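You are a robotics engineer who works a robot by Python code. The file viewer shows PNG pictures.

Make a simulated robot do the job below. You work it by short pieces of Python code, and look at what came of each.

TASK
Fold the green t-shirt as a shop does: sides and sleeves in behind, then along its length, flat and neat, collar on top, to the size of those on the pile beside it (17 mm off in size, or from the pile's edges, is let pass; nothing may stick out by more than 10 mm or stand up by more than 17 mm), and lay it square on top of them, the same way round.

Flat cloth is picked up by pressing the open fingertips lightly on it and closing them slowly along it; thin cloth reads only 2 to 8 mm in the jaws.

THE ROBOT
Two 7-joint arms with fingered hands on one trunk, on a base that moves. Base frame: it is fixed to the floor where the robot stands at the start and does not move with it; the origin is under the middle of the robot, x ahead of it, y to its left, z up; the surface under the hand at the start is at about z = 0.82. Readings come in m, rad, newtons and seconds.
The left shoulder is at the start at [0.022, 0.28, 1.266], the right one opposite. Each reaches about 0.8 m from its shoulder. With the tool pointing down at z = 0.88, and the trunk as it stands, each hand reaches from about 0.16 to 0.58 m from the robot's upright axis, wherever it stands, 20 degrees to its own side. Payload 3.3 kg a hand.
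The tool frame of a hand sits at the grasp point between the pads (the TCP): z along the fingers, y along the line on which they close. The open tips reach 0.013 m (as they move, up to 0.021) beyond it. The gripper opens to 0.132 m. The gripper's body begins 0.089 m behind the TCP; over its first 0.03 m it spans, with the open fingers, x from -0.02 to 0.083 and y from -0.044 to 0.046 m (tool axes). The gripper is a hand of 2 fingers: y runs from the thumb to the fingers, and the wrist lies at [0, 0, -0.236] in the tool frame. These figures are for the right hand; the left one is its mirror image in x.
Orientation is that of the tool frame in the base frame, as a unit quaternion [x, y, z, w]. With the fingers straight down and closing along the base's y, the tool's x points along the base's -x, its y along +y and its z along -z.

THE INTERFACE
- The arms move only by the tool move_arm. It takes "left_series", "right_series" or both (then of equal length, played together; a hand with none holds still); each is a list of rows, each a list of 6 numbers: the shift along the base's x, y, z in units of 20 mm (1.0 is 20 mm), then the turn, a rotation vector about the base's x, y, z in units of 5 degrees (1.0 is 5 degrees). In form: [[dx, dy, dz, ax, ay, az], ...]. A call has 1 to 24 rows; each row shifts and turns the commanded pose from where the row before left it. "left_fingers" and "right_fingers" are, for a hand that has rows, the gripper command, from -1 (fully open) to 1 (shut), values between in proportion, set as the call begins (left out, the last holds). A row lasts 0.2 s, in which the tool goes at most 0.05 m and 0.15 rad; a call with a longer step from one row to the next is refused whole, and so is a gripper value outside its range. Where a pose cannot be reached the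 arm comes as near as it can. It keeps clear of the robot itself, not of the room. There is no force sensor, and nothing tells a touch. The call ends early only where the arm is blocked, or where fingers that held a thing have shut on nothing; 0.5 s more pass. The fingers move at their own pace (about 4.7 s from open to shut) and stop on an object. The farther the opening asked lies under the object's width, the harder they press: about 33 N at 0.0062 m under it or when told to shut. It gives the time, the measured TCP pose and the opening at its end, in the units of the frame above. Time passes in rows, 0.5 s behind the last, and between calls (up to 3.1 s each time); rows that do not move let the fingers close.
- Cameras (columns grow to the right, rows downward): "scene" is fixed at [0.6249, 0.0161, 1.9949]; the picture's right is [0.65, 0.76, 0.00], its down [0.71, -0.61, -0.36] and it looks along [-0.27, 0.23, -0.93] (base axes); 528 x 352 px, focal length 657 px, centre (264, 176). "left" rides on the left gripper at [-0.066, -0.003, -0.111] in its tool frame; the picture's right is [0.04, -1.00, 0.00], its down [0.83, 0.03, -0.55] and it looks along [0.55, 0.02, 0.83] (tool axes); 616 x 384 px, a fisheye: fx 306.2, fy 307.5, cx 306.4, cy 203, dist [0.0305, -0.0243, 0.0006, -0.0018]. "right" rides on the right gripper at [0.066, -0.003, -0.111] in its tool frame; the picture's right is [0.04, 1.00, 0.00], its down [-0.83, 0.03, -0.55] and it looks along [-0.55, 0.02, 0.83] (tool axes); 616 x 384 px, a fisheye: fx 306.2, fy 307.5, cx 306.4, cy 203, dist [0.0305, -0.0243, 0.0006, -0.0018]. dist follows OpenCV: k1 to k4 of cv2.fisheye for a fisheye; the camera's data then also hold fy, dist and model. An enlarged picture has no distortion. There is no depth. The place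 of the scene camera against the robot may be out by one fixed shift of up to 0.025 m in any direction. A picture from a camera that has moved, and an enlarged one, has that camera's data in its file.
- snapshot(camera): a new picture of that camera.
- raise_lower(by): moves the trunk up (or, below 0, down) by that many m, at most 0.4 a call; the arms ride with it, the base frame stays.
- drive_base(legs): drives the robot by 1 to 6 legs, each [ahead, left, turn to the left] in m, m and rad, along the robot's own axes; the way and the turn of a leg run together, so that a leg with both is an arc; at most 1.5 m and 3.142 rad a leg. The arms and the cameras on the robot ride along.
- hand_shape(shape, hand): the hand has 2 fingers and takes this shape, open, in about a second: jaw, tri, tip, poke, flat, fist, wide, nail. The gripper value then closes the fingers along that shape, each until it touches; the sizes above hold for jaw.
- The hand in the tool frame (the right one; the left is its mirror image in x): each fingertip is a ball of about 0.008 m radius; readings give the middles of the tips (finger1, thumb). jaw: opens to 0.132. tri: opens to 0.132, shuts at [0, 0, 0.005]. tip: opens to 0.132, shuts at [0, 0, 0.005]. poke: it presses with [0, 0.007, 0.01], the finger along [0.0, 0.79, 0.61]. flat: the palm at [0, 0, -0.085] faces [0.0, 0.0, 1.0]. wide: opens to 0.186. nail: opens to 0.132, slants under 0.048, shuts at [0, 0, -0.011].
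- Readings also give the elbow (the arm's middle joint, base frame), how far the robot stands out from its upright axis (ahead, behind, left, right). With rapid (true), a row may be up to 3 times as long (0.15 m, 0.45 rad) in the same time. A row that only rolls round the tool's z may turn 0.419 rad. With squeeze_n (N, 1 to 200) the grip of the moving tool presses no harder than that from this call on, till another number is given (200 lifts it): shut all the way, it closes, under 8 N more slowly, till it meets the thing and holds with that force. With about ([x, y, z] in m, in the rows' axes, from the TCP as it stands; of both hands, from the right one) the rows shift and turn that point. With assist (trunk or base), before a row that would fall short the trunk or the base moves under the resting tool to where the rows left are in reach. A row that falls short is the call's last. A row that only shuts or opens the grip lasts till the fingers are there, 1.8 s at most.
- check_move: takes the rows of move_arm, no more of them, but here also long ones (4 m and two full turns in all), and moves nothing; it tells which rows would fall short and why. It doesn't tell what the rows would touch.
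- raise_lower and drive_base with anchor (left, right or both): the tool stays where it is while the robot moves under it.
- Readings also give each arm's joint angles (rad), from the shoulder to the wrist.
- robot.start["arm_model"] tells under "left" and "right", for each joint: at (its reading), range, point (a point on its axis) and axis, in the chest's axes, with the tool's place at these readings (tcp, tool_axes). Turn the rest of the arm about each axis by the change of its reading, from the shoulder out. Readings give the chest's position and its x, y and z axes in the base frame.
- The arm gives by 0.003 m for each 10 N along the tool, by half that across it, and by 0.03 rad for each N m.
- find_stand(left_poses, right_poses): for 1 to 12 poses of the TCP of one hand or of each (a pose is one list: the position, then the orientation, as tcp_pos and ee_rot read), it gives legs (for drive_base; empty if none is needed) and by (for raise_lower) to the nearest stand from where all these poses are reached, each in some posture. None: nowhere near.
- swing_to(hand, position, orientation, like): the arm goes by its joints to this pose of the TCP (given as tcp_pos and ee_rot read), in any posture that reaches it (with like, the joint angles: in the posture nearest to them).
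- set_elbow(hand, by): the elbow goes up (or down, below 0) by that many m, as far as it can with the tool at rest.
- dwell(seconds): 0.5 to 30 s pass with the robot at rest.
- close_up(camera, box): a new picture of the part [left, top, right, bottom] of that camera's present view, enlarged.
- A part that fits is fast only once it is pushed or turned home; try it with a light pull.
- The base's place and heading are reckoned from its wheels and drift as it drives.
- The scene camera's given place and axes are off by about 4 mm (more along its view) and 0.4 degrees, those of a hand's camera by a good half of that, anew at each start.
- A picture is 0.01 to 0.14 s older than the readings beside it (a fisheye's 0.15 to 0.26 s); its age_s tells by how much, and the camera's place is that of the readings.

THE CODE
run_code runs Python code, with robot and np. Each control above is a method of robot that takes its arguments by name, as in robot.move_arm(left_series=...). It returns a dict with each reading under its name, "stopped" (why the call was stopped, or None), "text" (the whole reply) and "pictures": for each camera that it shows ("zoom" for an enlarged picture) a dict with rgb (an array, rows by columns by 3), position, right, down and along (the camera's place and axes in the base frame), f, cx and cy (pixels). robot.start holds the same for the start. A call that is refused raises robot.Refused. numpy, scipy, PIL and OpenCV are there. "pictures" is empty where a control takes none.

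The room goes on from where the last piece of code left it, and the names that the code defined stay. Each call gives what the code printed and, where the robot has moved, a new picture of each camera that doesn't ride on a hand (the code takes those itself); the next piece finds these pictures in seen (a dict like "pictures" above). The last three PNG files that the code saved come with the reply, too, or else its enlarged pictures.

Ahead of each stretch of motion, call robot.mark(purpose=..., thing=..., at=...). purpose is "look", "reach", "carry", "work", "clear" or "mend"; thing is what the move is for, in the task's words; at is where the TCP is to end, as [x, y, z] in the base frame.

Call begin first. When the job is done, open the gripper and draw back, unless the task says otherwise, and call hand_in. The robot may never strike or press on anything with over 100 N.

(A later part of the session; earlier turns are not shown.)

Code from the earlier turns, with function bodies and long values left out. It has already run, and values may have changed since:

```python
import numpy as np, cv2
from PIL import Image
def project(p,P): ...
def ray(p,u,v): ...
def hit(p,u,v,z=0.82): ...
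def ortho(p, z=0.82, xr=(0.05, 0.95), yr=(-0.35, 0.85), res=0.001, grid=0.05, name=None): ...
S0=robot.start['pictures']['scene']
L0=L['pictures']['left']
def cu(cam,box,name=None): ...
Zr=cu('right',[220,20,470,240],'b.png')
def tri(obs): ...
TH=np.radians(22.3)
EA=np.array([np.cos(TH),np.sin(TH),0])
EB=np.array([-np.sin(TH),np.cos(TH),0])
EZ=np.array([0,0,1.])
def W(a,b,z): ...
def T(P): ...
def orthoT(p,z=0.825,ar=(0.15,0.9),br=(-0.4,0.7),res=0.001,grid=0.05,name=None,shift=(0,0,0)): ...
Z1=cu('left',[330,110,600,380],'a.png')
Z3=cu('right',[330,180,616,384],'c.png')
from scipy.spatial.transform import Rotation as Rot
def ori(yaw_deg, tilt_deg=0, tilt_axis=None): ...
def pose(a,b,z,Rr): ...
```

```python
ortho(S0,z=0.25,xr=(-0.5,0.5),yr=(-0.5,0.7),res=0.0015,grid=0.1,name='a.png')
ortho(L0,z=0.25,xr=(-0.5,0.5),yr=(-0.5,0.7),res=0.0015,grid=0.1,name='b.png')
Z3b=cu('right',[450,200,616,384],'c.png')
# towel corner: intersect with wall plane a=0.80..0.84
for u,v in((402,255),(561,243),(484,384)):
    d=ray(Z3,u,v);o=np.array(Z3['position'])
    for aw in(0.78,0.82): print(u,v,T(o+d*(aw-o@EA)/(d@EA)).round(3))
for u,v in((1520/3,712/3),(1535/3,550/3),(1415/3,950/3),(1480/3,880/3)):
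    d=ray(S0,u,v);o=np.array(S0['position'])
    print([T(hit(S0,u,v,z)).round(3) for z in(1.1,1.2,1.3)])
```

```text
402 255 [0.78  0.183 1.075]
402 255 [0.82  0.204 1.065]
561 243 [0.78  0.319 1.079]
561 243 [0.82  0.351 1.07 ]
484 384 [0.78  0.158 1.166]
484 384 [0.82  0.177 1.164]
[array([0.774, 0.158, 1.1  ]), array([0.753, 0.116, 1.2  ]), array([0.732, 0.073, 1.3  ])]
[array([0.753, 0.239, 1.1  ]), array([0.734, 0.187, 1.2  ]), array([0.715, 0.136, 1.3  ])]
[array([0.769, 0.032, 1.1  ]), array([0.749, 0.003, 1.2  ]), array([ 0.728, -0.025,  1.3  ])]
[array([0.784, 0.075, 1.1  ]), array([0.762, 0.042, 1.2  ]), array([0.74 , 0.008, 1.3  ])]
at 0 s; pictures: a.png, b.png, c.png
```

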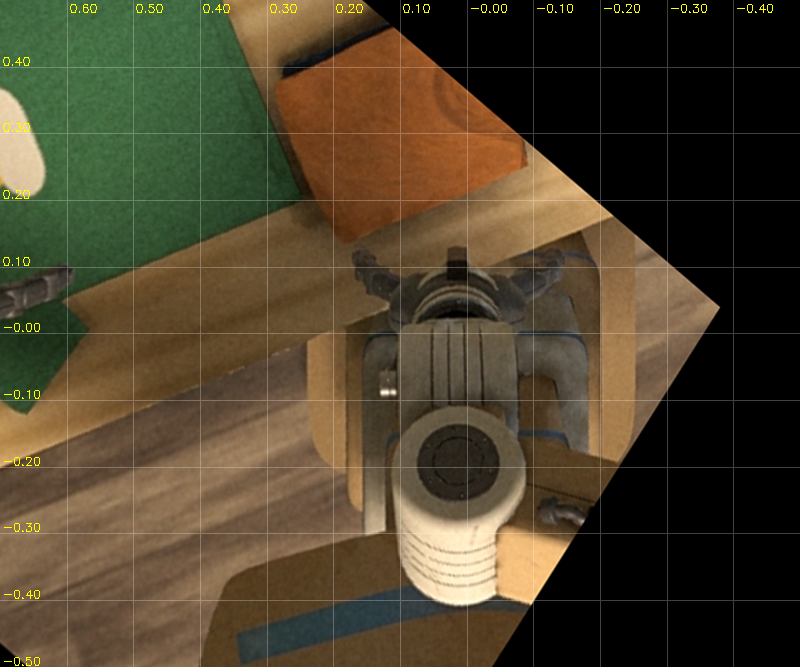

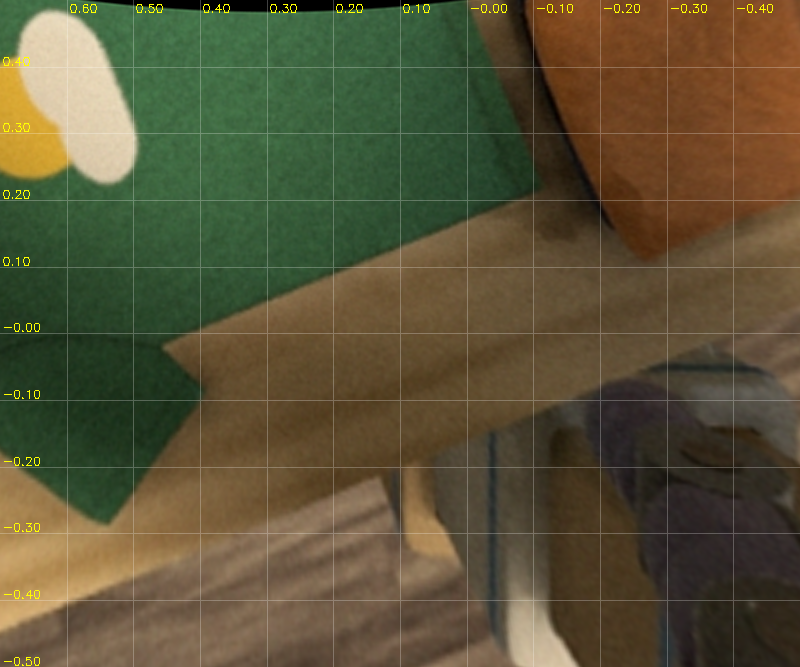

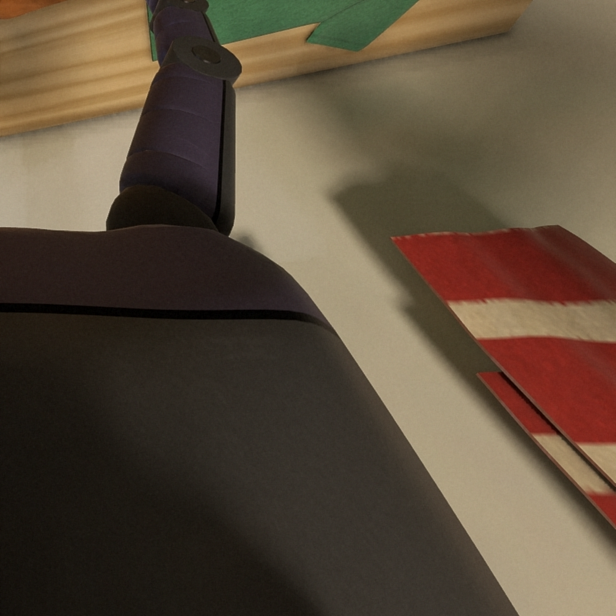

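```python
P,res=tri([(Z1,517,388),(S0,92/3,290/3)]); print('letter E',P,res)
for nm,p,u,v in(('low edge L',Z1,400,199),('stripe low',Z1,400,260),('stripe up',Z1,400,295),('scene corner',S0,405/3,255/3),('scene low',S0,290/3,410/3),('scene stripe end',S0,346/3,200/3)):
    d=ray(p,u,v);o=np.array(p['position']); print(nm,(o+d*(P[0]-o[0])/d[0]).round(3))
AM=robot.start['arm_model']
def fk_chest(side,q,full=False):
    m=AM[side]; Rm=np.eye(3); t=np.zeros(3); pts=[];axs=[]
    for i in range(7):
        p=np.array(m['point'][i]); ax=np.array(m['axis'][i]); ax=ax/np.linalg.norm(ax)
        pts.append(Rm@p+t); axs.append(Rm@ax)
        Ri=Rot.from_rotvec(ax*(q[i]-m['at'][i])).as_matrix()
        t=t+Rm@(p-Ri@p); Rm=Rm@Ri
    tcp=Rm@np.array(m['tcp'])+t; Rt=Rm@np.array(m['tool_axes']).T
    return (tcp,Rt,np.array(pts),np.array(axs)) if full else (tcp,Rt)
for s in('left','right'):
    tcp,Rt=fk_chest(s,robot.start[s+'_joint angles']); C=np.array(robot.start['chest axes']).T
    print(C@tcp+np.array(robot.start['chest position']),Rot.from_matrix(C@Rt).as_quat().round(3))
    t,Rt,pts,axs=fk_chest(s,np.zeros(7),True); print(t.round(3));print(Rt.round(2));print(pts.round(3));print(axs.round(2))
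```

```text
letter E [0.1008 0.0523 1.211 ] [0.0044 0.0044]
low edge L [ 0.101 -0.026  1.034]
stripe low [0.101 0.055 1.115]
stripe up [0.101 0.088 1.149]
scene corner [0.101 0.194 1.068]
scene low [0.101 0.1   1.003]
scene stripe end [0.101 0.175 1.145]
[0.34714348 0.38504363 1.14078685] [-0.     1.     0.001  0.001]
[ 0.019  0.279 -0.795]
[[-0.  1.  0.]
 [ 1.  0.  0.]
 [ 0.  0. -1.]]
[[ 0.016  0.212  0.001]
 [ 0.016  0.278  0.002]
 [ 0.016  0.278 -0.086]
 [ 0.045  0.278 -0.29 ]
 [ 0.018  0.279 -0.488]
 [ 0.018  0.279 -0.559]
 [ 0.018  0.279 -0.614]]
[[ 0. -1. -0.]
 [ 1.  0.  0.]
 [-0. -0.  1.]
 [ 0. -1. -0.]
 [ 1.  0.  0.]
 [ 0. -1. -0.]
 [-0. -0.  1.]]
[0.34265898 0.02054398 1.08596811] [-0.001  1.     0.001  0.002]
[ 0.019 -0.281 -0.796]
[[ 0.  1.  0.]
 [ 1. -0.  0.]
 [ 0.  0. -1.]]
[[ 0.016 -0.217  0.   ]
 [ 0.016 -0.283  0.   ]
 [ 0.016 -0.283 -0.087]
 [ 0.045 -0.282 -0.291]
 [ 0.017 -0.282 -0.489]
 [ 0.018 -0.282 -0.56 ]
 [ 0.018 -0.281 -0.615]]
[[ 0. -1. -0.]
 [-1.  0. -0.]
 [ 0.  0. -1.]
 [-0. -1. -0.]
 [-1.  0. -0.]
 [-0. -1. -0.]
 [ 0.  0. -1.]]
at 0 s; pictures: none, as the robot has not moved
```

```python
orthoT(L0,z=0.0,ar=(-2.0,1.0),br=(-1.5,2.5),res=0.004,grid=0.25,name='a.png')
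orthoT(S0,z=0.0,ar=(-1.0,1.0),br=(-1,1.5),res=0.003,grid=0.25,name='b.png')
Z4=cu('left',[0,60,300,360],'c.png')
```

```text
at 0 s; pictures: a.png, b.png, c.png
```

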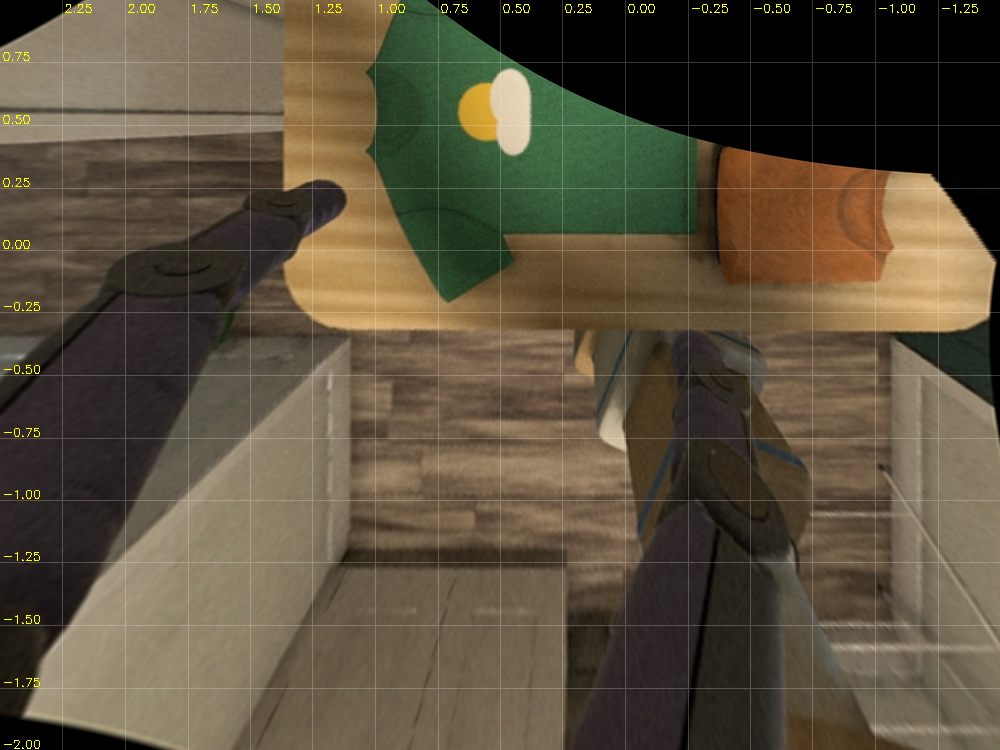

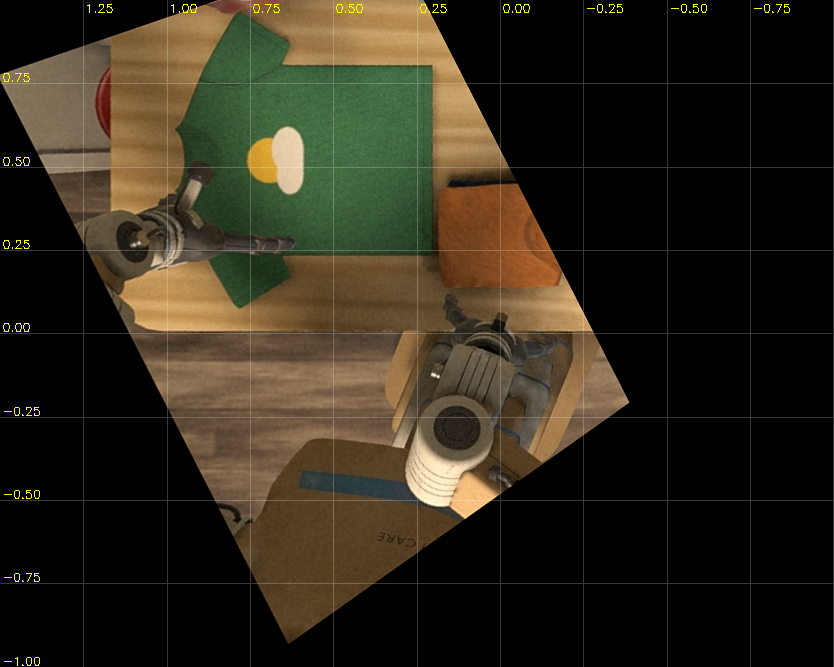

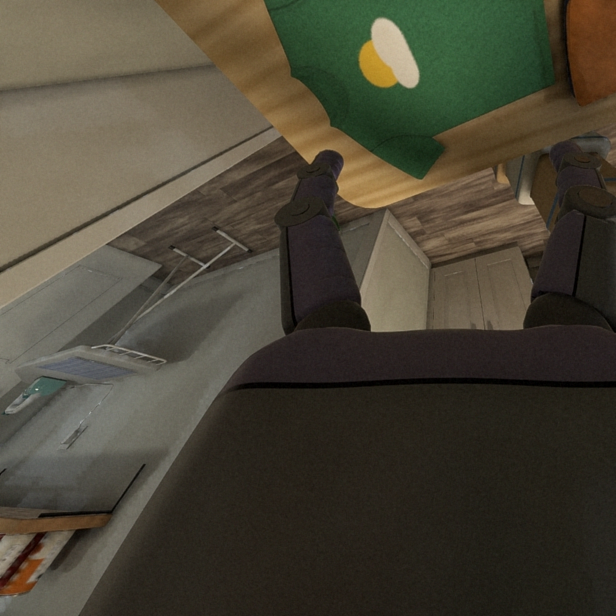

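```python
from scipy.optimize import least_squares
def ik(side,P,Rr,chest_p,chest_R,q0,wq=0.01):
    rg=np.array(AM[side]['range']); Pl=chest_R.T@(P-chest_p); Rl=chest_R.T@Rr.as_matrix()
    mid=rg.mean(1); half=(rg[:,1]-rg[:,0])/2
    def f(q):
        t,Rt=fk_chest(side,q)
        return np.r_[(t-Pl)*10,Rot.from_matrix(Rt@Rl.T).as_rotvec()*2,wq*(q-q0),0.01*((q-mid)/half)**5]
    s=least_squares(f,np.clip(q0,rg[:,0]+0.03,rg[:,1]-0.03),bounds=(rg[:,0]+0.02,rg[:,1]-0.02))
    e=f(s.x); return s.x,np.linalg.norm(e[:3])/10,np.linalg.norm(e[3:6])/2
def stand(a,b,dz,head=None):
    h=TH if head is None else head
    Rc=Rot.from_rotvec([0,0,h]).as_matrix(); return W(a,b,1.265+dz)+Rc@np.array([0.0065,0,0]),Rc
def follow(side,wps,st,q,n=4,verbose=True):
    prev=None
    for P,Rr in wps:
        if prev is None: seq=[(P,Rr)]
        else:
            dR=(Rr*prev[1].inv()).as_rotvec()
            seq=[(prev[0]+(P-prev[0])*k/n,Rot.from_rotvec(dR*k/n)*prev[1]) for k in range(1,n+1)]
        for p_,r_ in seq: q,ep,er=ik(side,p_,r_,st[0],st[1],q)
        t,Rt,pts,axs=fk_chest(side,q,True)
        if verbose: print('  ',side,T(P).round(3),q.round(2),'err %.4f %.3f'%(ep,er),'elbow',T(st[1]@pts[3]+st[0]).round(2))
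        prev=(P,Rr)
    return q
for dz in(-0.1,-0.15):
  st=stand(0.08,0.24,dz)
  for side,b,P0 in(('left',0.445,W(0.43,0.627,1.138+dz)),('right',0.05,W(0.427,0.262,1.084+dz))):
    for yaw in(90,-90):
        print(dz,side,yaw)
        follow(side,[(P0,ori(0)),(W(0.629,b,0.833),ori(yaw)),(W(0.65,b,1.2),ori(yaw,-45)),(W(0.32,b,0.84),ori(yaw,-45))],st,np.array(robot.start[side+'_joint angles']))
```

```text
-0.1 left 90
   left [0.43  0.627 1.038] [-0.46  2.43  0.56  1.86 -1.23  0.68 -2.29] err 0.0000 0.000 elbow [0.23 0.7  1.36]
   left [0.629 0.445 0.833] [-1.13  2.55  0.74  1.67 -0.6   0.19 -0.47] err 0.0831 0.380 elbow [0.34 0.67 1.26]
   left [0.65  0.445 1.2  ] [-0.93  2.55  1.56  1.61 -1.33 -0.13 -0.57] err 0.0201 0.150 elbow [0.31 0.66 1.32]
   left [0.32  0.445 0.84 ] [-1.13  2.55  0.27  2.49 -0.07 -0.81 -0.57] err 0.0785 0.394 elbow [0.34 0.67 1.25]
-0.1 left -90
   left [0.43  0.627 1.038] [-0.46  2.43  0.56  1.86 -1.23  0.68 -2.29] err 0.0000 0.000 elbow [0.23 0.7  1.36]
   left [0.629 0.445 0.833] [-1.13  2.55  0.84  1.88 -0.73 -0.06 -2.98] err 0.0979 0.630 elbow [0.34 0.66 1.26]
   left [0.65  0.445 1.2  ] [-0.77  2.55  1.35  2.07 -1.32 -0.34 -2.98] err 0.0592 0.382 elbow [0.29 0.66 1.35]
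   left [0.32  0.445 0.84 ] [-1.13  2.55  0.77  2.49 -0.85 -0.53 -2.98] err 0.0788 0.469 elbow [0.34 0.66 1.26]
-0.1 right 90
   right [0.427 0.262 0.984] [ 2.18 -0.3  -1.91  1.32 -1.19  0.69  1.65] err 0.0000 0.000 elbow [0.33 0.07 1.31]
   right [0.629 0.05  0.833] [ 1.62 -0.15 -2.55  0.46 -1.    0.86 -0.7 ] err 0.0049 0.037 elbow [0.39 0.02 1.16]
   right [0.65 0.05 1.2 ] [ 2.45  0.26 -2.03  1.39 -1.16  0.17 -0.43] err 0.0000 0.000 elbow [ 0.29 -0.09  1.38]
   right [0.32 0.05 0.84] [ 1.81 -0.38 -2.3   2.49 -1.45 -0.55  1.38] err 0.0477 0.267 elbow [0.36 0.09 1.21]
-0.1 right -90
   right [0.427 0.262 0.984] [ 2.18 -0.3  -1.91  1.32 -1.19  0.69  1.65] err 0.0000 0.000 elbow [0.33 0.07 1.31]
   right [0.629 0.05  0.833] [ 1.62 -0.15 -2.55  0.46 -1.    0.86  2.44] err 0.0049 0.037 elbow [0.39 0.02 1.16]
   right [0.65 0.05 1.2 ] [ 2.42  0.27 -1.96  1.37 -1.22  0.13  2.68] err 0.0000 0.000 elbow [ 0.3  -0.1   1.37]
   right [0.32 0.05 0.84] [ 0.66  0.6  -1.71  2.49 -0.55 -1.99  2.2 ] err 0.0424 0.021 elbow [ 0.26 -0.18  0.96]
-0.15 left 90
   left [0.43  0.627 0.988] [-0.46  2.43  0.56  1.86 -1.23  0.68 -2.29] err 0.0000 0.000 elbow [0.23 0.7  1.31]
   left [0.629 0.445 0.833] [-1.13  2.55  0.88  1.61 -0.76  0.24 -0.5 ] err 0.0649 0.363 elbow [0.34 0.66 1.21]
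   left [0.65  0.445 1.2  ] [-0.84  2.55  1.55  1.55 -1.32 -0.06 -0.63] err 0.0262 0.195 elbow [0.29 0.66 1.29]
   left [0.32  0.445 0.84 ] [-1.13  2.55  0.91  2.49 -0.96 -0.45  0.11] err 0.0869 0.447 elbow [0.34 0.66 1.21]
-0.15 left -90
   left [0.43  0.627 0.988] [-0.46  2.43  0.56  1.86 -1.23  0.68 -2.29] err 0.0000 0.000 elbow [0.23 0.7  1.31]
   left [0.629 0.445 0.833] [-1.13  2.55  0.99  1.89 -0.89 -0.06 -2.98] err 0.0852 0.609 elbow [0.34 0.66 1.21]
   left [0.65  0.445 1.2  ] [-0.64  2.55  1.3   2.03 -1.26 -0.26 -2.98] err 0.0649 0.439 elbow [0.26 0.66 1.32]
   left [0.32  0.445 0.84 ] [-1.13  2.55  0.97  2.49 -1.02 -0.4  -2.98] err 0.0852 0.456 elbow [0.34 0.66 1.21]
-0.15 right 90
   right [0.427 0.262 0.934] [ 2.18 -0.3  -1.91  1.32 -1.19  0.69  1.65] err 0.0000 0.000 elbow [0.33 0.07 1.26]
   right [0.629 0.05  0.833] [ 1.74 -0.15 -2.55  0.51 -1.06  0.92 -0.73] err 0.0044 0.034 elbow [0.39 0.02 1.14]
   right [0.65 0.05 1.2 ] [ 2.53  0.17 -2.09  1.19 -1.18  0.34 -0.54] err 0.0000 0.000 elbow [ 0.28 -0.07  1.35]
   right [0.32 0.05 0.84] [ 2.01 -0.38 -2.03  2.49 -1.45 -0.2   1.33] err 0.0535 0.307 elbow [0.34 0.09 1.22]
-0.15 right -90
   right [0.427 0.262 0.934] [ 2.18 -0.3  -1.91  1.32 -1.19  0.69  1.65] err 0.0000 0.000 elbow [0.33 0.07 1.26]
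   right [0.629 0.05  0.833] [ 1.74 -0.15 -2.55  0.51 -1.06  0.92  2.41] err 0.0044 0.034 elbow [0.39 0.02 1.14]
   right [0.65 0.05 1.2 ] [ 2.51  0.18 -2.03  1.17 -1.23  0.31  2.58] err 0.0000 0.000 elbow [ 0.28 -0.07  1.34]
   right [0.32 0.05 0.84] [ 1.37  0.19 -2.55  2.49  0.53 -1.99  2.04] err 0.0817 0.036 elbow [ 0.38 -0.08  1.04]
at 0 s; pictures: none, as the robot has not moved
```

```python
rng=np.random.default_rng(0)
def allsol(side,P,Rr,st,n=40):
    rg=np.array(AM[side]['range']); out=[]
    for _ in range(n):
        q0=rng.uniform(rg[:,0],rg[:,1]); q,ep,er=ik(side,P,Rr,st[0],st[1],q0,wq=0.001)
        if ep<0.001 and er<0.01 and all(np.abs(q-o).max()>0.35 for o in out): out.append(q)
    return out
def show(side,P,Rr,st,n=30):
    for q in sorted(allsol(side,P,Rr,st,n),key=lambda q:q[2]):
        t,Rt,pts,axs=fk_chest(side,q,True); print('   ',q.round(2),'elbow',T(st[1]@pts[3]+st[0]).round(2))
import time;t0=time.time()
for dz in(-0.1,):
  st=stand(0.10,0.245,dz)
  for side,b,yaw in(('left',0.445,90),('right',0.05,-90)):
    print(dz,side,'pick'); show(side,W(0.629,b,0.833),ori(yaw),st,20)
for dz in(0.0,0.1):
  st=stand(0.10,0.245,dz)
  for side,b,yaw in(('left',0.445,90),('right',0.05,-90)):
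    print(dz,side,'lay'); show(side,W(0.32,b,0.84),ori(yaw,-45),st,15)
print(time.time()-t0)
```

```text
-0.1 left pick
    [ 1.64 -0.09 -2.43  0.54 -1.1   0.76 -0.78] elbow [0.41 0.48 1.17]
    [ 1.15 -0.23 -0.23  0.47  1.14 -1.71  2.3 ] elbow [0.39 0.45 1.08]
    [ 1.22 -0.03  0.01  0.35 -1.19 -1.59 -1.93] elbow [0.41 0.52 1.09]
    [ 1.61 -0.19  2.44  0.45  1.15  0.77  1.15] elbow [0.41 0.49 1.16]
-0.1 right pick
    [ 1.64 -0.12 -2.46  0.52 -1.09  0.79  2.38] elbow [0.41 0.02 1.16]
    [ 1.22 -0.05  0.01  0.36 -1.16 -1.6   1.2 ] elbow [ 0.41 -0.02  1.09]
    [ 1.61 -0.19  2.47  0.44  1.14  0.81 -1.98] elbow [0.41 0.   1.16]
0.0 left lay
    [ 0.64  0.58 -1.92  2.33 -0.94 -1.98 -0.36] elbow [0.27 0.66 1.05]
    [-0.71  0.27 -0.84  2.33  1.03 -0.55  2.78] elbow [-0.05  0.58  1.04]
0.0 right lay
    [ 0.67  0.54 -1.98  2.32 -0.84 -1.99  2.72] elbow [ 0.28 -0.16  1.05]
    [-0.69  0.24 -0.88  2.32  1.07 -0.54 -0.4 ] elbow [-0.05 -0.09  1.03]
0.1 left lay
    [ 0.74  0.26 -2.31  1.84 -1.1  -1.81  0.24] elbow [0.3  0.58 1.14]
    [-0.27  0.49 -1.32  1.83  1.19 -0.56 -2.86] elbow [0.06 0.64 1.1 ]
    [-0.84 -0.16 -0.19  1.91  0.19 -0.29  2.92] elbow [-0.07  0.47  1.15]
0.1 right lay
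    [ 0.68  0.27 -2.2   1.82 -1.21 -1.83 -2.89] elbow [ 0.29 -0.09  1.13]
    [-0.52  0.34 -0.94  1.86  0.92 -0.44  0.11] elbow [-0.   -0.11  1.11]
4.831559419631958
at 0 s; pictures: none, as the robot has not moved
```

```python
def rd(r):
    global ST
    ST=r
    if r.get('stopped'): print('STOPPED',r['stopped'])
    for s in('left','right'):
        Rm=Rot.from_quat(r[s+'_ee_rot']).as_matrix()
        print(s,'abz',T(r[s+'_tcp_pos']).round(4),'gap',r[s+'_finger_gap'],'z->',T(Rm[:,2]).round(2),'y->',T(Rm[:,1]).round(2),'q',np.round(r[s+'_joint angles'],2),'elbow',T(r[s+'_elbow']).round(2))
    x,y,h=r['robot x, y, heading']; print('base',T([x,y,0])[:2].round(4),'head',round(np.degrees(h-TH),2),'chest',T(r['chest position']).round(3),'t',r['clock'])
    return r
ST=robot.start
def leg_to(a,b,hd=0.0):
    x,y,h=ST['robot x, y, heading']; D=W(a,b,0)[:2]-np.array([x,y]); c,s=np.cos(h),np.sin(h)
    d=np.array([c*D[0]+s*D[1],-s*D[0]+c*D[1]]); th=TH+np.radians(hd)-h
    if abs(th)<1e-4: return [float(d[0]),float(d[1]),0.0]
    V=np.array([[np.sin(th),-(1-np.cos(th))],[1-np.cos(th),np.sin(th)]])/th
    v=np.linalg.solve(V,d); return [float(v[0]),float(v[1]),float(th)]
lg=leg_to(0.09,0.21); print(lg)
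robot.mark(purpose='reach',thing='green t-shirt',at=list(W(0.629,0.445,0.833)))
r=rd(robot.drive_base(legs=[lg])); print(r['text'])
def snaps():
    return robot.snapshot(camera='left')['pictures']['left'],robot.snapshot(camera='right')['pictures']['right'],robot.snapshot(camera='scene')['pictures']['scene']
L1,R1,S1=snaps()
orthoT(L1,name='a.png'); orthoT(R1,name='b.png');
```

```text
[0.04891081349559536, 0.22504729649709113, 0.38520842319473547]
STOPPED stopped in leg 1: the robot was blocked; the commanded pose is now the measured one
left abz [0.4766 0.3222 1.1379] gap 0.132 z-> [-0.  0. -1.] y-> [0.29 0.96 0.  ] q [-0.45  2.42  0.6   1.88 -1.27  0.68 -2.28] elbow [0.3  0.45 1.46]
right abz [ 0.3689 -0.0274  1.0841] gap 0.132 z-> [ 0.  0. -1.] y-> [0.29 0.96 0.  ] q [ 2.12 -0.27 -1.78  1.31 -1.35  0.59  1.59] elbow [ 0.23 -0.19  1.4 ]
base [0.0325 0.0483] head -16.69 chest [0.036 0.052 1.265] t 2.7
clock: 2.7
left_tcp_pos: [0.3187, 0.479, 1.1379]
left_ee_rot: [-0.05, 0.999, 0.0, -0.001]
left_finger_gap: 0.132
left_shape: jaw
left_fingertips: [[-0.0001, 0.0743, 0.0046], [-0.0001, -0.0735, 0.0054]]
left_joint angles: [-0.45, 2.417, 0.602, 1.876, -1.271, 0.679, -2.279]
left_elbow: [0.107, 0.531, 1.46]
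right_tcp_pos: [0.3517, 0.1146, 1.0841]
right_ee_rot: [-0.048, 0.999, 0.002, 0.0]
right_finger_gap: 0.132
right_shape: jaw
right_fingertips: [[-0.0003, 0.0744, 0.0048], [-0.0004, -0.0738, 0.005]]
right_joint angles: [2.117, -0.267, -1.78, 1.312, -1.353, 0.586, 1.592]
right_elbow: [0.285, -0.093, 1.4]
trunk travel left (down, up): [-0.547, 0.214]
robot x, y, heading: [0.0118, 0.057, 0.098]
stands out: [0.44, 0.28, 0.54, 0.34]
chest position: [0.0138, 0.0615, 1.265]
chest axes: [[0.9951, 0.098, -0.0139], [-0.0981, 0.9952, -0.0028], [0.0135, 0.0042, 0.9999]]
stopped in leg 1: the robot was blocked; the commanded pose is now the measured one
at 3 s; pictures: scene, a.png, b.png
```

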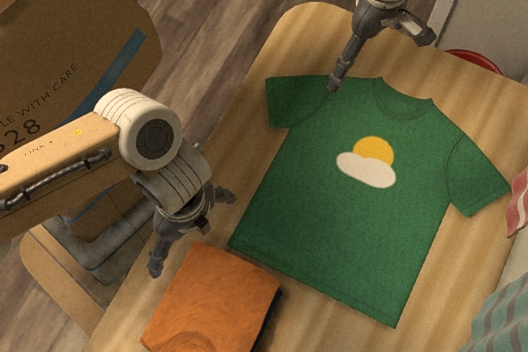

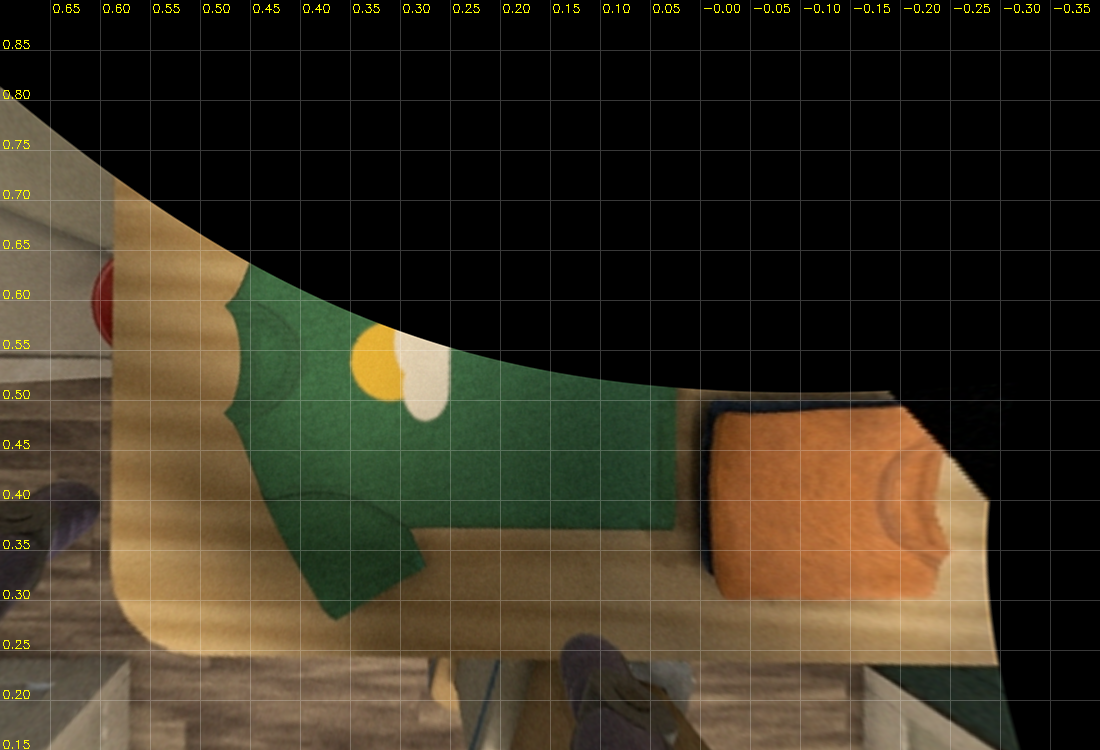

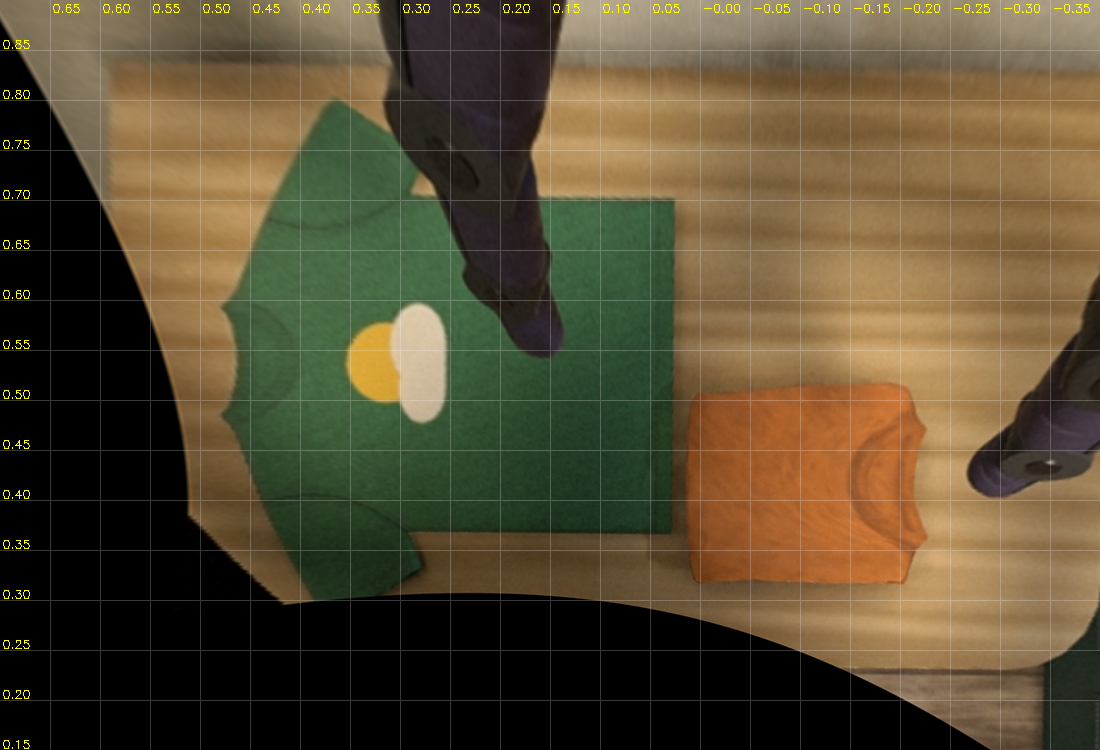

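```python
def cur_st():
    return np.array(ST['chest position']),np.array(ST['chest axes']).T
st=cur_st()
for P in (W(0.14,0.50,1.0),W(0.12,0.52,1.02),W(0.15,0.55,1.0)):
    print(T(P)); show('left',P,ori(90),st,25)
```

```text
[0.14 0.5  1.  ]
[0.12 0.52 1.02]
[0.15 0.55 1.  ]
    [-0.65  2.4  -1.94  2.47  0.89  0.14 -1.53] elbow [0.3  0.49 1.43]
    [ 2.41  0.77  1.2   2.47  0.96  0.15 -1.54] elbow [0.31 0.49 1.41]
at 3 s; pictures: none, as the robot has not moved
```

```python
for P,Rr in ((W(0.13,0.65,1.0),ori(90)),(W(0.17,0.65,0.98),ori(135)),(W(0.18,0.62,0.95),ori(135)),(W(0.2,0.62,0.95),ori(150))):
    print(T(P)); show('left',P,Rr,st,25)
def rows_to(side,wps,start=None,step=0.045,astep=0.13):
    # wps: list of (P,Rr); straight segments
    P0=np.array(ST[side+'_tcp_pos']) if start is None else start[0]; R0_=Rot.from_quat(ST[side+'_ee_rot']) if start is None else start[1]
    rows=[]
    for P,Rr in wps:
        rv=(Rr*R0_.inv()).as_rotvec(); n=int(max(1,np.ceil(np.linalg.norm(P-P0)/step),np.ceil(np.linalg.norm(rv)/astep)))
        rows+= [list(np.r_[(P-P0)/n/0.02,np.degrees(rv)/n/5])]*n
        P0,R0_=P,Rr
    return rows
for P,Rr in ((W(0.17,-0.40,1.0),ori(-20)),(W(0.19,-0.40,0.98),ori(-45))):
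    print(T(P)); show('right',P,Rr,st,15)
    print(robot.check_move(right_series=rows_to('right',[(P,Rr)]))['text'])
```

```text
[0.13 0.65 1.  ]
    [-0.5   2.23 -2.06  2.02  0.92  0.32 -1.34] elbow [0.26 0.53 1.41]
    [ 2.48  0.97  1.1   2.01  1.08  0.28 -1.31] elbow [0.28 0.53 1.39]
[0.17 0.65 0.98]
    [-0.45  2.28 -1.86  2.01  0.7   0.3  -0.48] elbow [0.26 0.52 1.42]
    [ 2.37  0.93  1.31  1.99  1.02  0.24 -0.4 ] elbow [0.3  0.52 1.38]
[0.18 0.62 0.95]
    [-0.39  2.27 -1.73  2.12  0.53  0.17 -0.51] elbow [0.26 0.53 1.42]
    [ 2.24  0.92  1.48  2.1   0.99  0.11 -0.42] elbow [0.32 0.52 1.36]
[0.2  0.62 0.95]
    [-0.37  2.3  -1.65  2.11  0.45  0.19 -0.2 ] elbow [0.26 0.52 1.43]
    [ 2.26  0.87  1.53  2.09  0.93  0.13 -0.1 ] elbow [0.32 0.51 1.37]
[ 0.17 -0.4   1.  ]
    [ 2.34  1.17 -2.32  2.34 -1.36  0.17  1.14] elbow [ 0.   -0.5   1.34]
    [-0.51  2.19  0.33  2.35 -1.    0.19  1.15] elbow [ 0.01 -0.48  1.41]
    [ 2.28 -0.23  2.24  2.35  0.79  0.19  1.23] elbow [ 0.21 -0.25  1.44]
every row is in reach
right fingertips at the last pose, as now bent (base frame): [[0.305, -0.234, 0.996], [0.311, -0.381, 0.996]]
[ 0.19 -0.4   0.98]
    [ 2.18  1.12 -2.26  2.25 -1.31  0.11  1.55] elbow [ 0.02 -0.5   1.33]
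    [-0.69  2.2   0.43  2.26 -0.99  0.14  1.58] elbow [ 0.04 -0.48  1.39]
    [ 2.2  -0.24  2.28  2.27  0.8   0.16  1.76] elbow [ 0.22 -0.25  1.42]
every row is in reach
right fingertips at the last pose, as now bent (base frame): [[0.355, -0.232, 0.976], [0.298, -0.369, 0.976]]
at 3 s; pictures: scene
```

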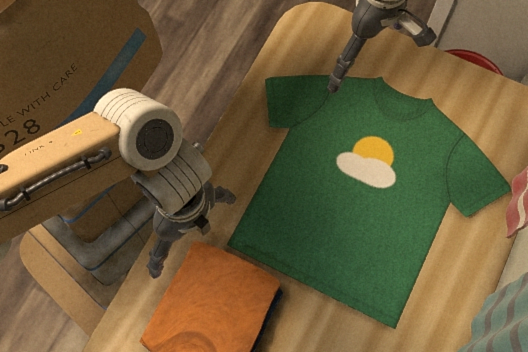

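```python
for P,Rr in ((W(0.17,-0.33,0.97),ori(25)),(W(0.16,-0.36,0.97),ori(25))):
    rows=rows_to('right',[(P,Rr)])
    c=robot.check_move(right_series=rows); print(len(rows),c['text'])
    if 'every row is in reach' in c['text']:
        robot.mark(purpose='look',thing='room for the base under the table',at=list(P))
        rd(robot.move_arm(right_series=rows)); break
R2=robot.snapshot(camera='right')['pictures']['right']
Image.fromarray(R2['rgb']).resize((1232,768),Image.LANCZOS).save('a.png')
orthoT(R2,z=0.0,ar=(-0.3,1.0),br=(-0.8,1.0),res=0.002,grid=0.1,name='b.png');
```

```text
9 every row is in reach
right fingertips at the last pose, as now bent (base frame): [[0.227, -0.193, 0.966], [0.336, -0.293, 0.966]]
left abz [0.4765 0.3194 1.1386] gap 0.132 z-> [-0.  0. -1.] y-> [0.29 0.96 0.  ] q [-0.46  2.42  0.6   1.87 -1.27  0.68 -2.29] elbow [0.3  0.45 1.46]
right abz [ 0.1686 -0.3328  0.9687] gap 0.132 z-> [ 0.    0.01 -1.  ] y-> [-0.42  0.91  0.01] q [ 2.11  0.98 -2.21  2.52 -1.23  0.02  0.72] elbow [ 0.06 -0.49  1.34]
base [0.0325 0.0483] head -16.69 chest [0.034 0.048 1.265] t 5.0
at 5 s; pictures: scene, a.png, b.png
```

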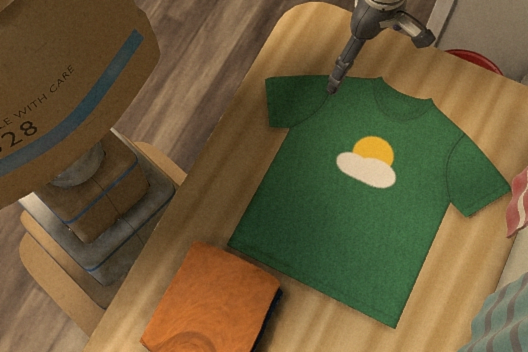

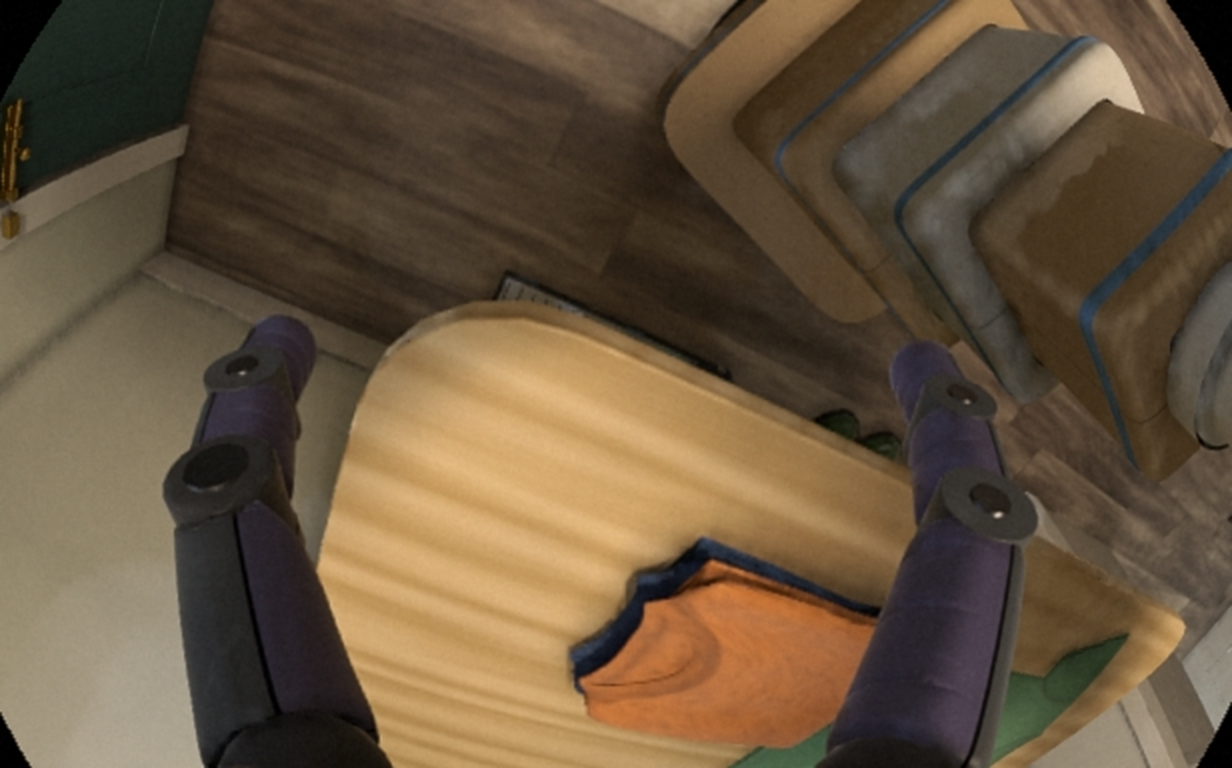

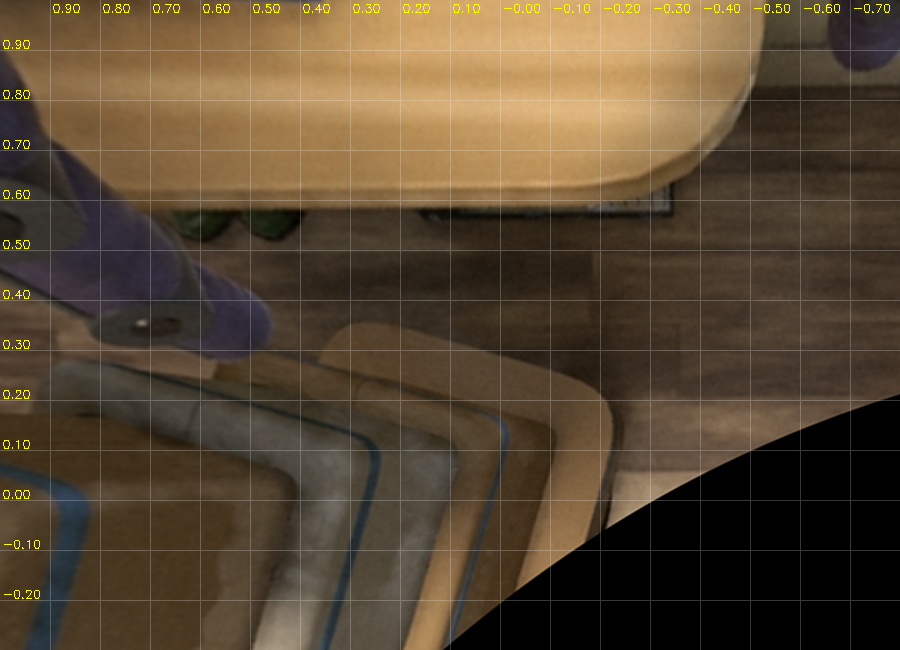

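```python
Za=cu('scene',[0,110,240,290]); Image.fromarray(Za['rgb']).resize((1056,704),Image.LANCZOS).save('a.png')
Zb=cu('right',[400,0,616,260]); Image.fromarray(Zb['rgb']).resize((924,924),Image.LANCZOS).save('b.png')
```

```text
at 5 s; pictures: a.png, b.png
```

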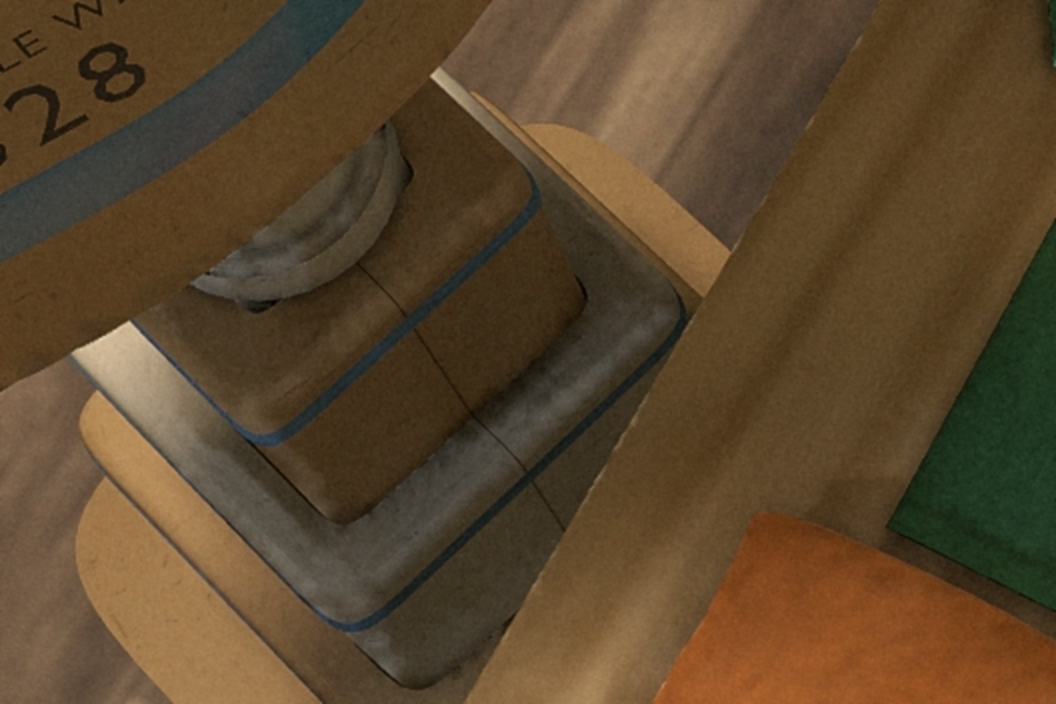

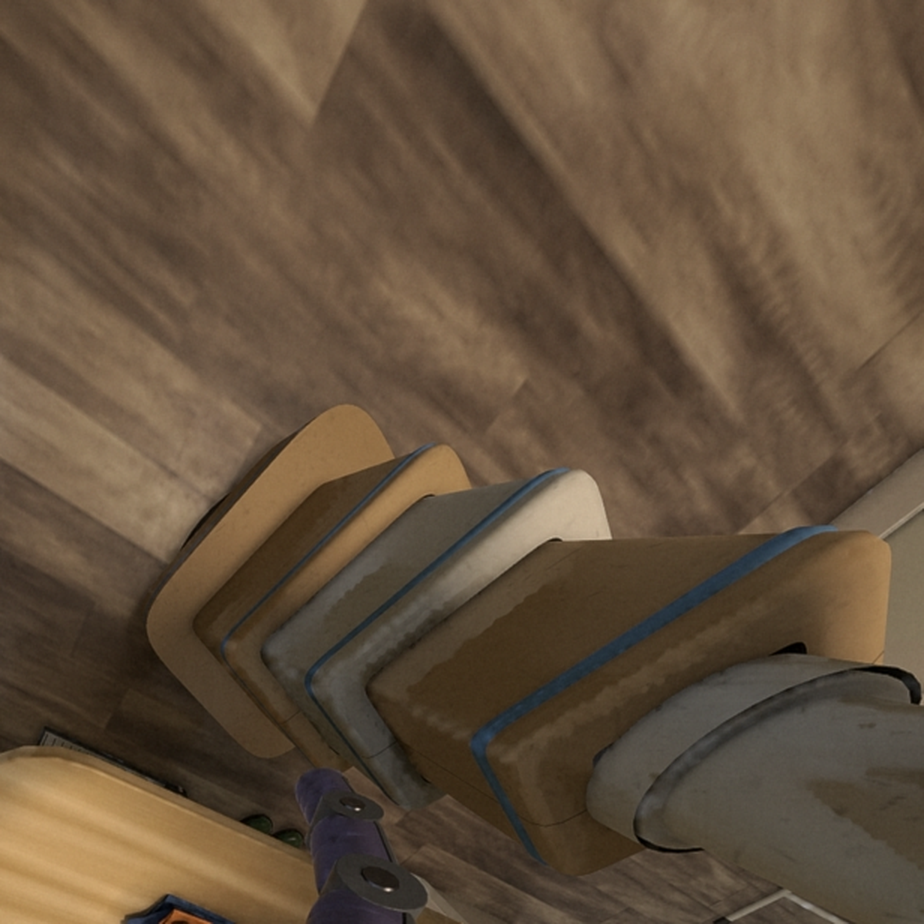

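```python
x,y,h=ST['robot x, y, heading']
def inrobot(P): 
    d=np.array(P)-[x,y,0]; return np.array([np.cos(h)*d[0]+np.sin(h)*d[1],-np.sin(h)*d[0]+np.cos(h)*d[1],d[2]]).round(3)
for nm,(us,vs),(ur,vr) in(('top box front right stripe',(265,441),(478,743)),('top box front right foot',(345,523),(368,686)),('grey front right stripe',(350,627),(309,683)),('grey foot',(415,688),(262,655))):
    P,res=tri([(Za,us/2,vs/2),(Zb,ur/1.5,vr/1.5)]); print(nm,T(P).round(3),inrobot(P),res)
```

```text
top box front right stripe [ 0.088 -0.067  0.815] [ 0.086 -0.094  0.815] [0.004 0.004]
top box front right foot [ 0.087 -0.065  0.663] [ 0.085 -0.093  0.663] [0.0052 0.0052]
grey front right stripe [ 0.113 -0.11   0.639] [ 0.122 -0.128  0.639] [0.0041 0.0041]
grey foot [ 0.114 -0.11   0.483] [ 0.124 -0.128  0.483] [0.0038 0.0038]
at 5 s; pictures: none, as the robot has not moved
```

```python
Rr=ori(80,65,EA); print(T(Rr.as_matrix()[:,2]))
for P in (W(0.40,-0.18,1.08),W(0.38,-0.2,1.05),W(0.42,-0.15,1.1)):
    rows=rows_to('right',[(P,Rr)])
    c=robot.check_move(right_series=rows); print(len(rows),c['text'])
    if 'every row is in reach' in c['text']:
        robot.mark(purpose='look',thing='what blocked the drive',at=list(P))
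        rd(robot.move_arm(right_series=rows)); break
R3=robot.snapshot(camera='right')['pictures']['right']
Image.fromarray(R3['rgb'][::-1,::-1]).resize((1232,768),Image.LANCZOS).save('a.png')
```

```text
[ 3.61551561e-17  9.06307787e-01 -4.22618262e-01]
12 every row is in reach
right fingertips at the last pose, as now bent (base frame): [[0.366, -0.032, 1.092], [0.506, 0.013, 1.069]]
left abz [0.4773 0.3205 1.138 ] gap 0.132 z-> [-0.  0. -1.] y-> [0.29 0.96 0.  ] q [-0.45  2.41  0.6   1.87 -1.27  0.68 -2.29] elbow [0.3  0.45 1.46]
right abz [ 0.4006 -0.1792  1.0818] gap 0.132 z-> [ 0.    0.9  -0.43] y-> [-0.99  0.08  0.15] q [ 1.7   0.69 -1.94  1.39 -0.43  1.07 -0.42] elbow [ 0.16 -0.45  1.28]
base [0.0325 0.0483] head -16.69 chest [0.036 0.048 1.265] t 8.5
at 8 s; pictures: scene, a.png
```

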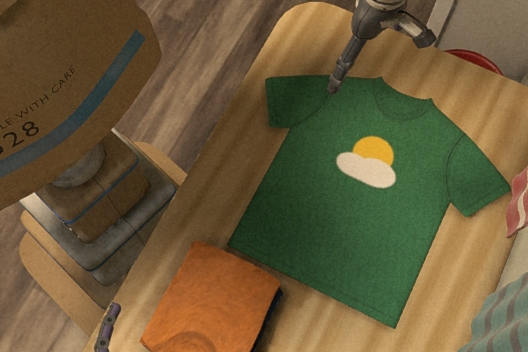

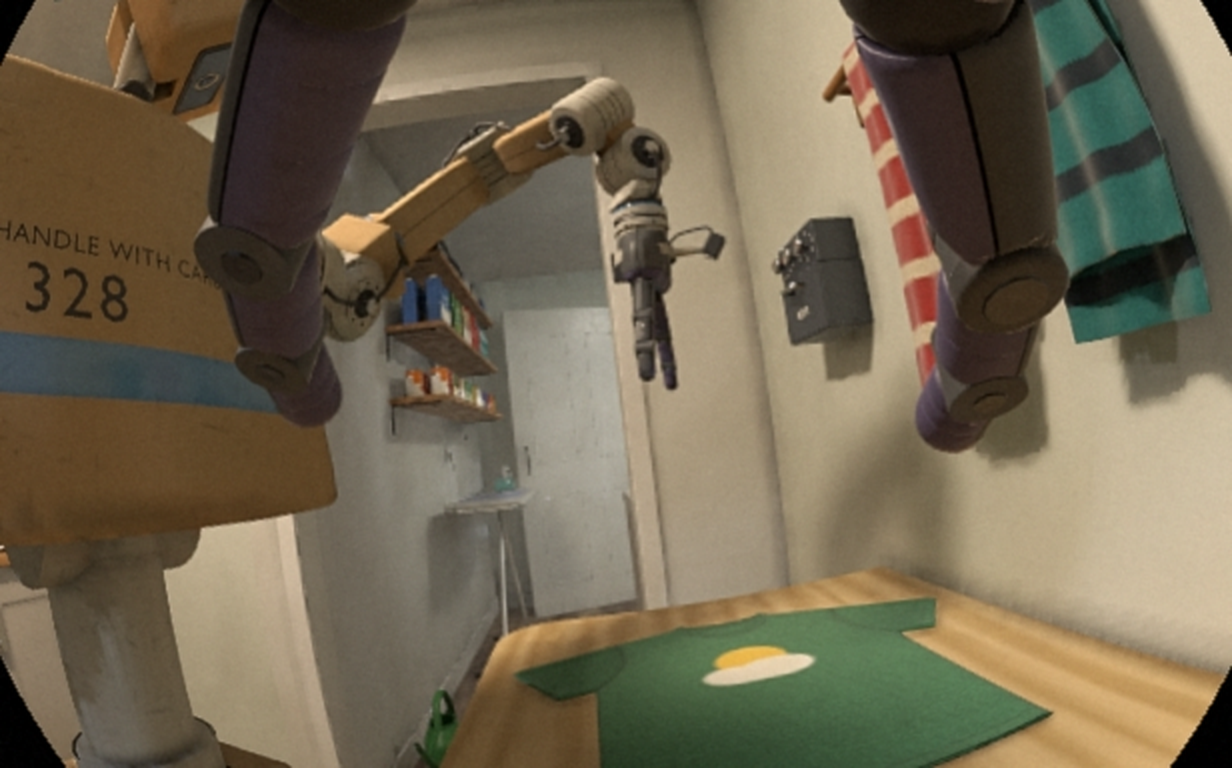

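```python
x,y,h=ST['robot x, y, heading']; a0,b0=T([x,y,0])[:2]
robot.mark(purpose='reach',thing='green t-shirt',at=list(W(0.629,0.445,0.833)))
r=rd(robot.drive_base(legs=[[0,0,float(TH-h)],[float(0.06-a0),float(0.235-b0),0]]))
L1,R1,S1=snaps()
orthoT(L1,name='a.png'); orthoT(R1,name='b.png');
```

```text
left abz [0.4069 0.6239 1.1375] gap 0.132 z-> [-0.  0. -1.] y-> [-0.01  1.    0.  ] q [-0.45  2.41  0.6   1.87 -1.27  0.68 -2.29] elbow [0.2  0.7  1.46]
right abz [0.4781 0.1238 1.0821] gap 0.132 z-> [-0.26  0.86 -0.43] y-> [-0.96 -0.21  0.15] q [ 1.7   0.69 -1.94  1.39 -0.43  1.07 -0.42] elbow [ 0.32 -0.21  1.28]
base [0.0536 0.2357] head 0.1 chest [0.064 0.235 1.265] t 11.4
at 11 s; pictures: scene, a.png, b.png
```

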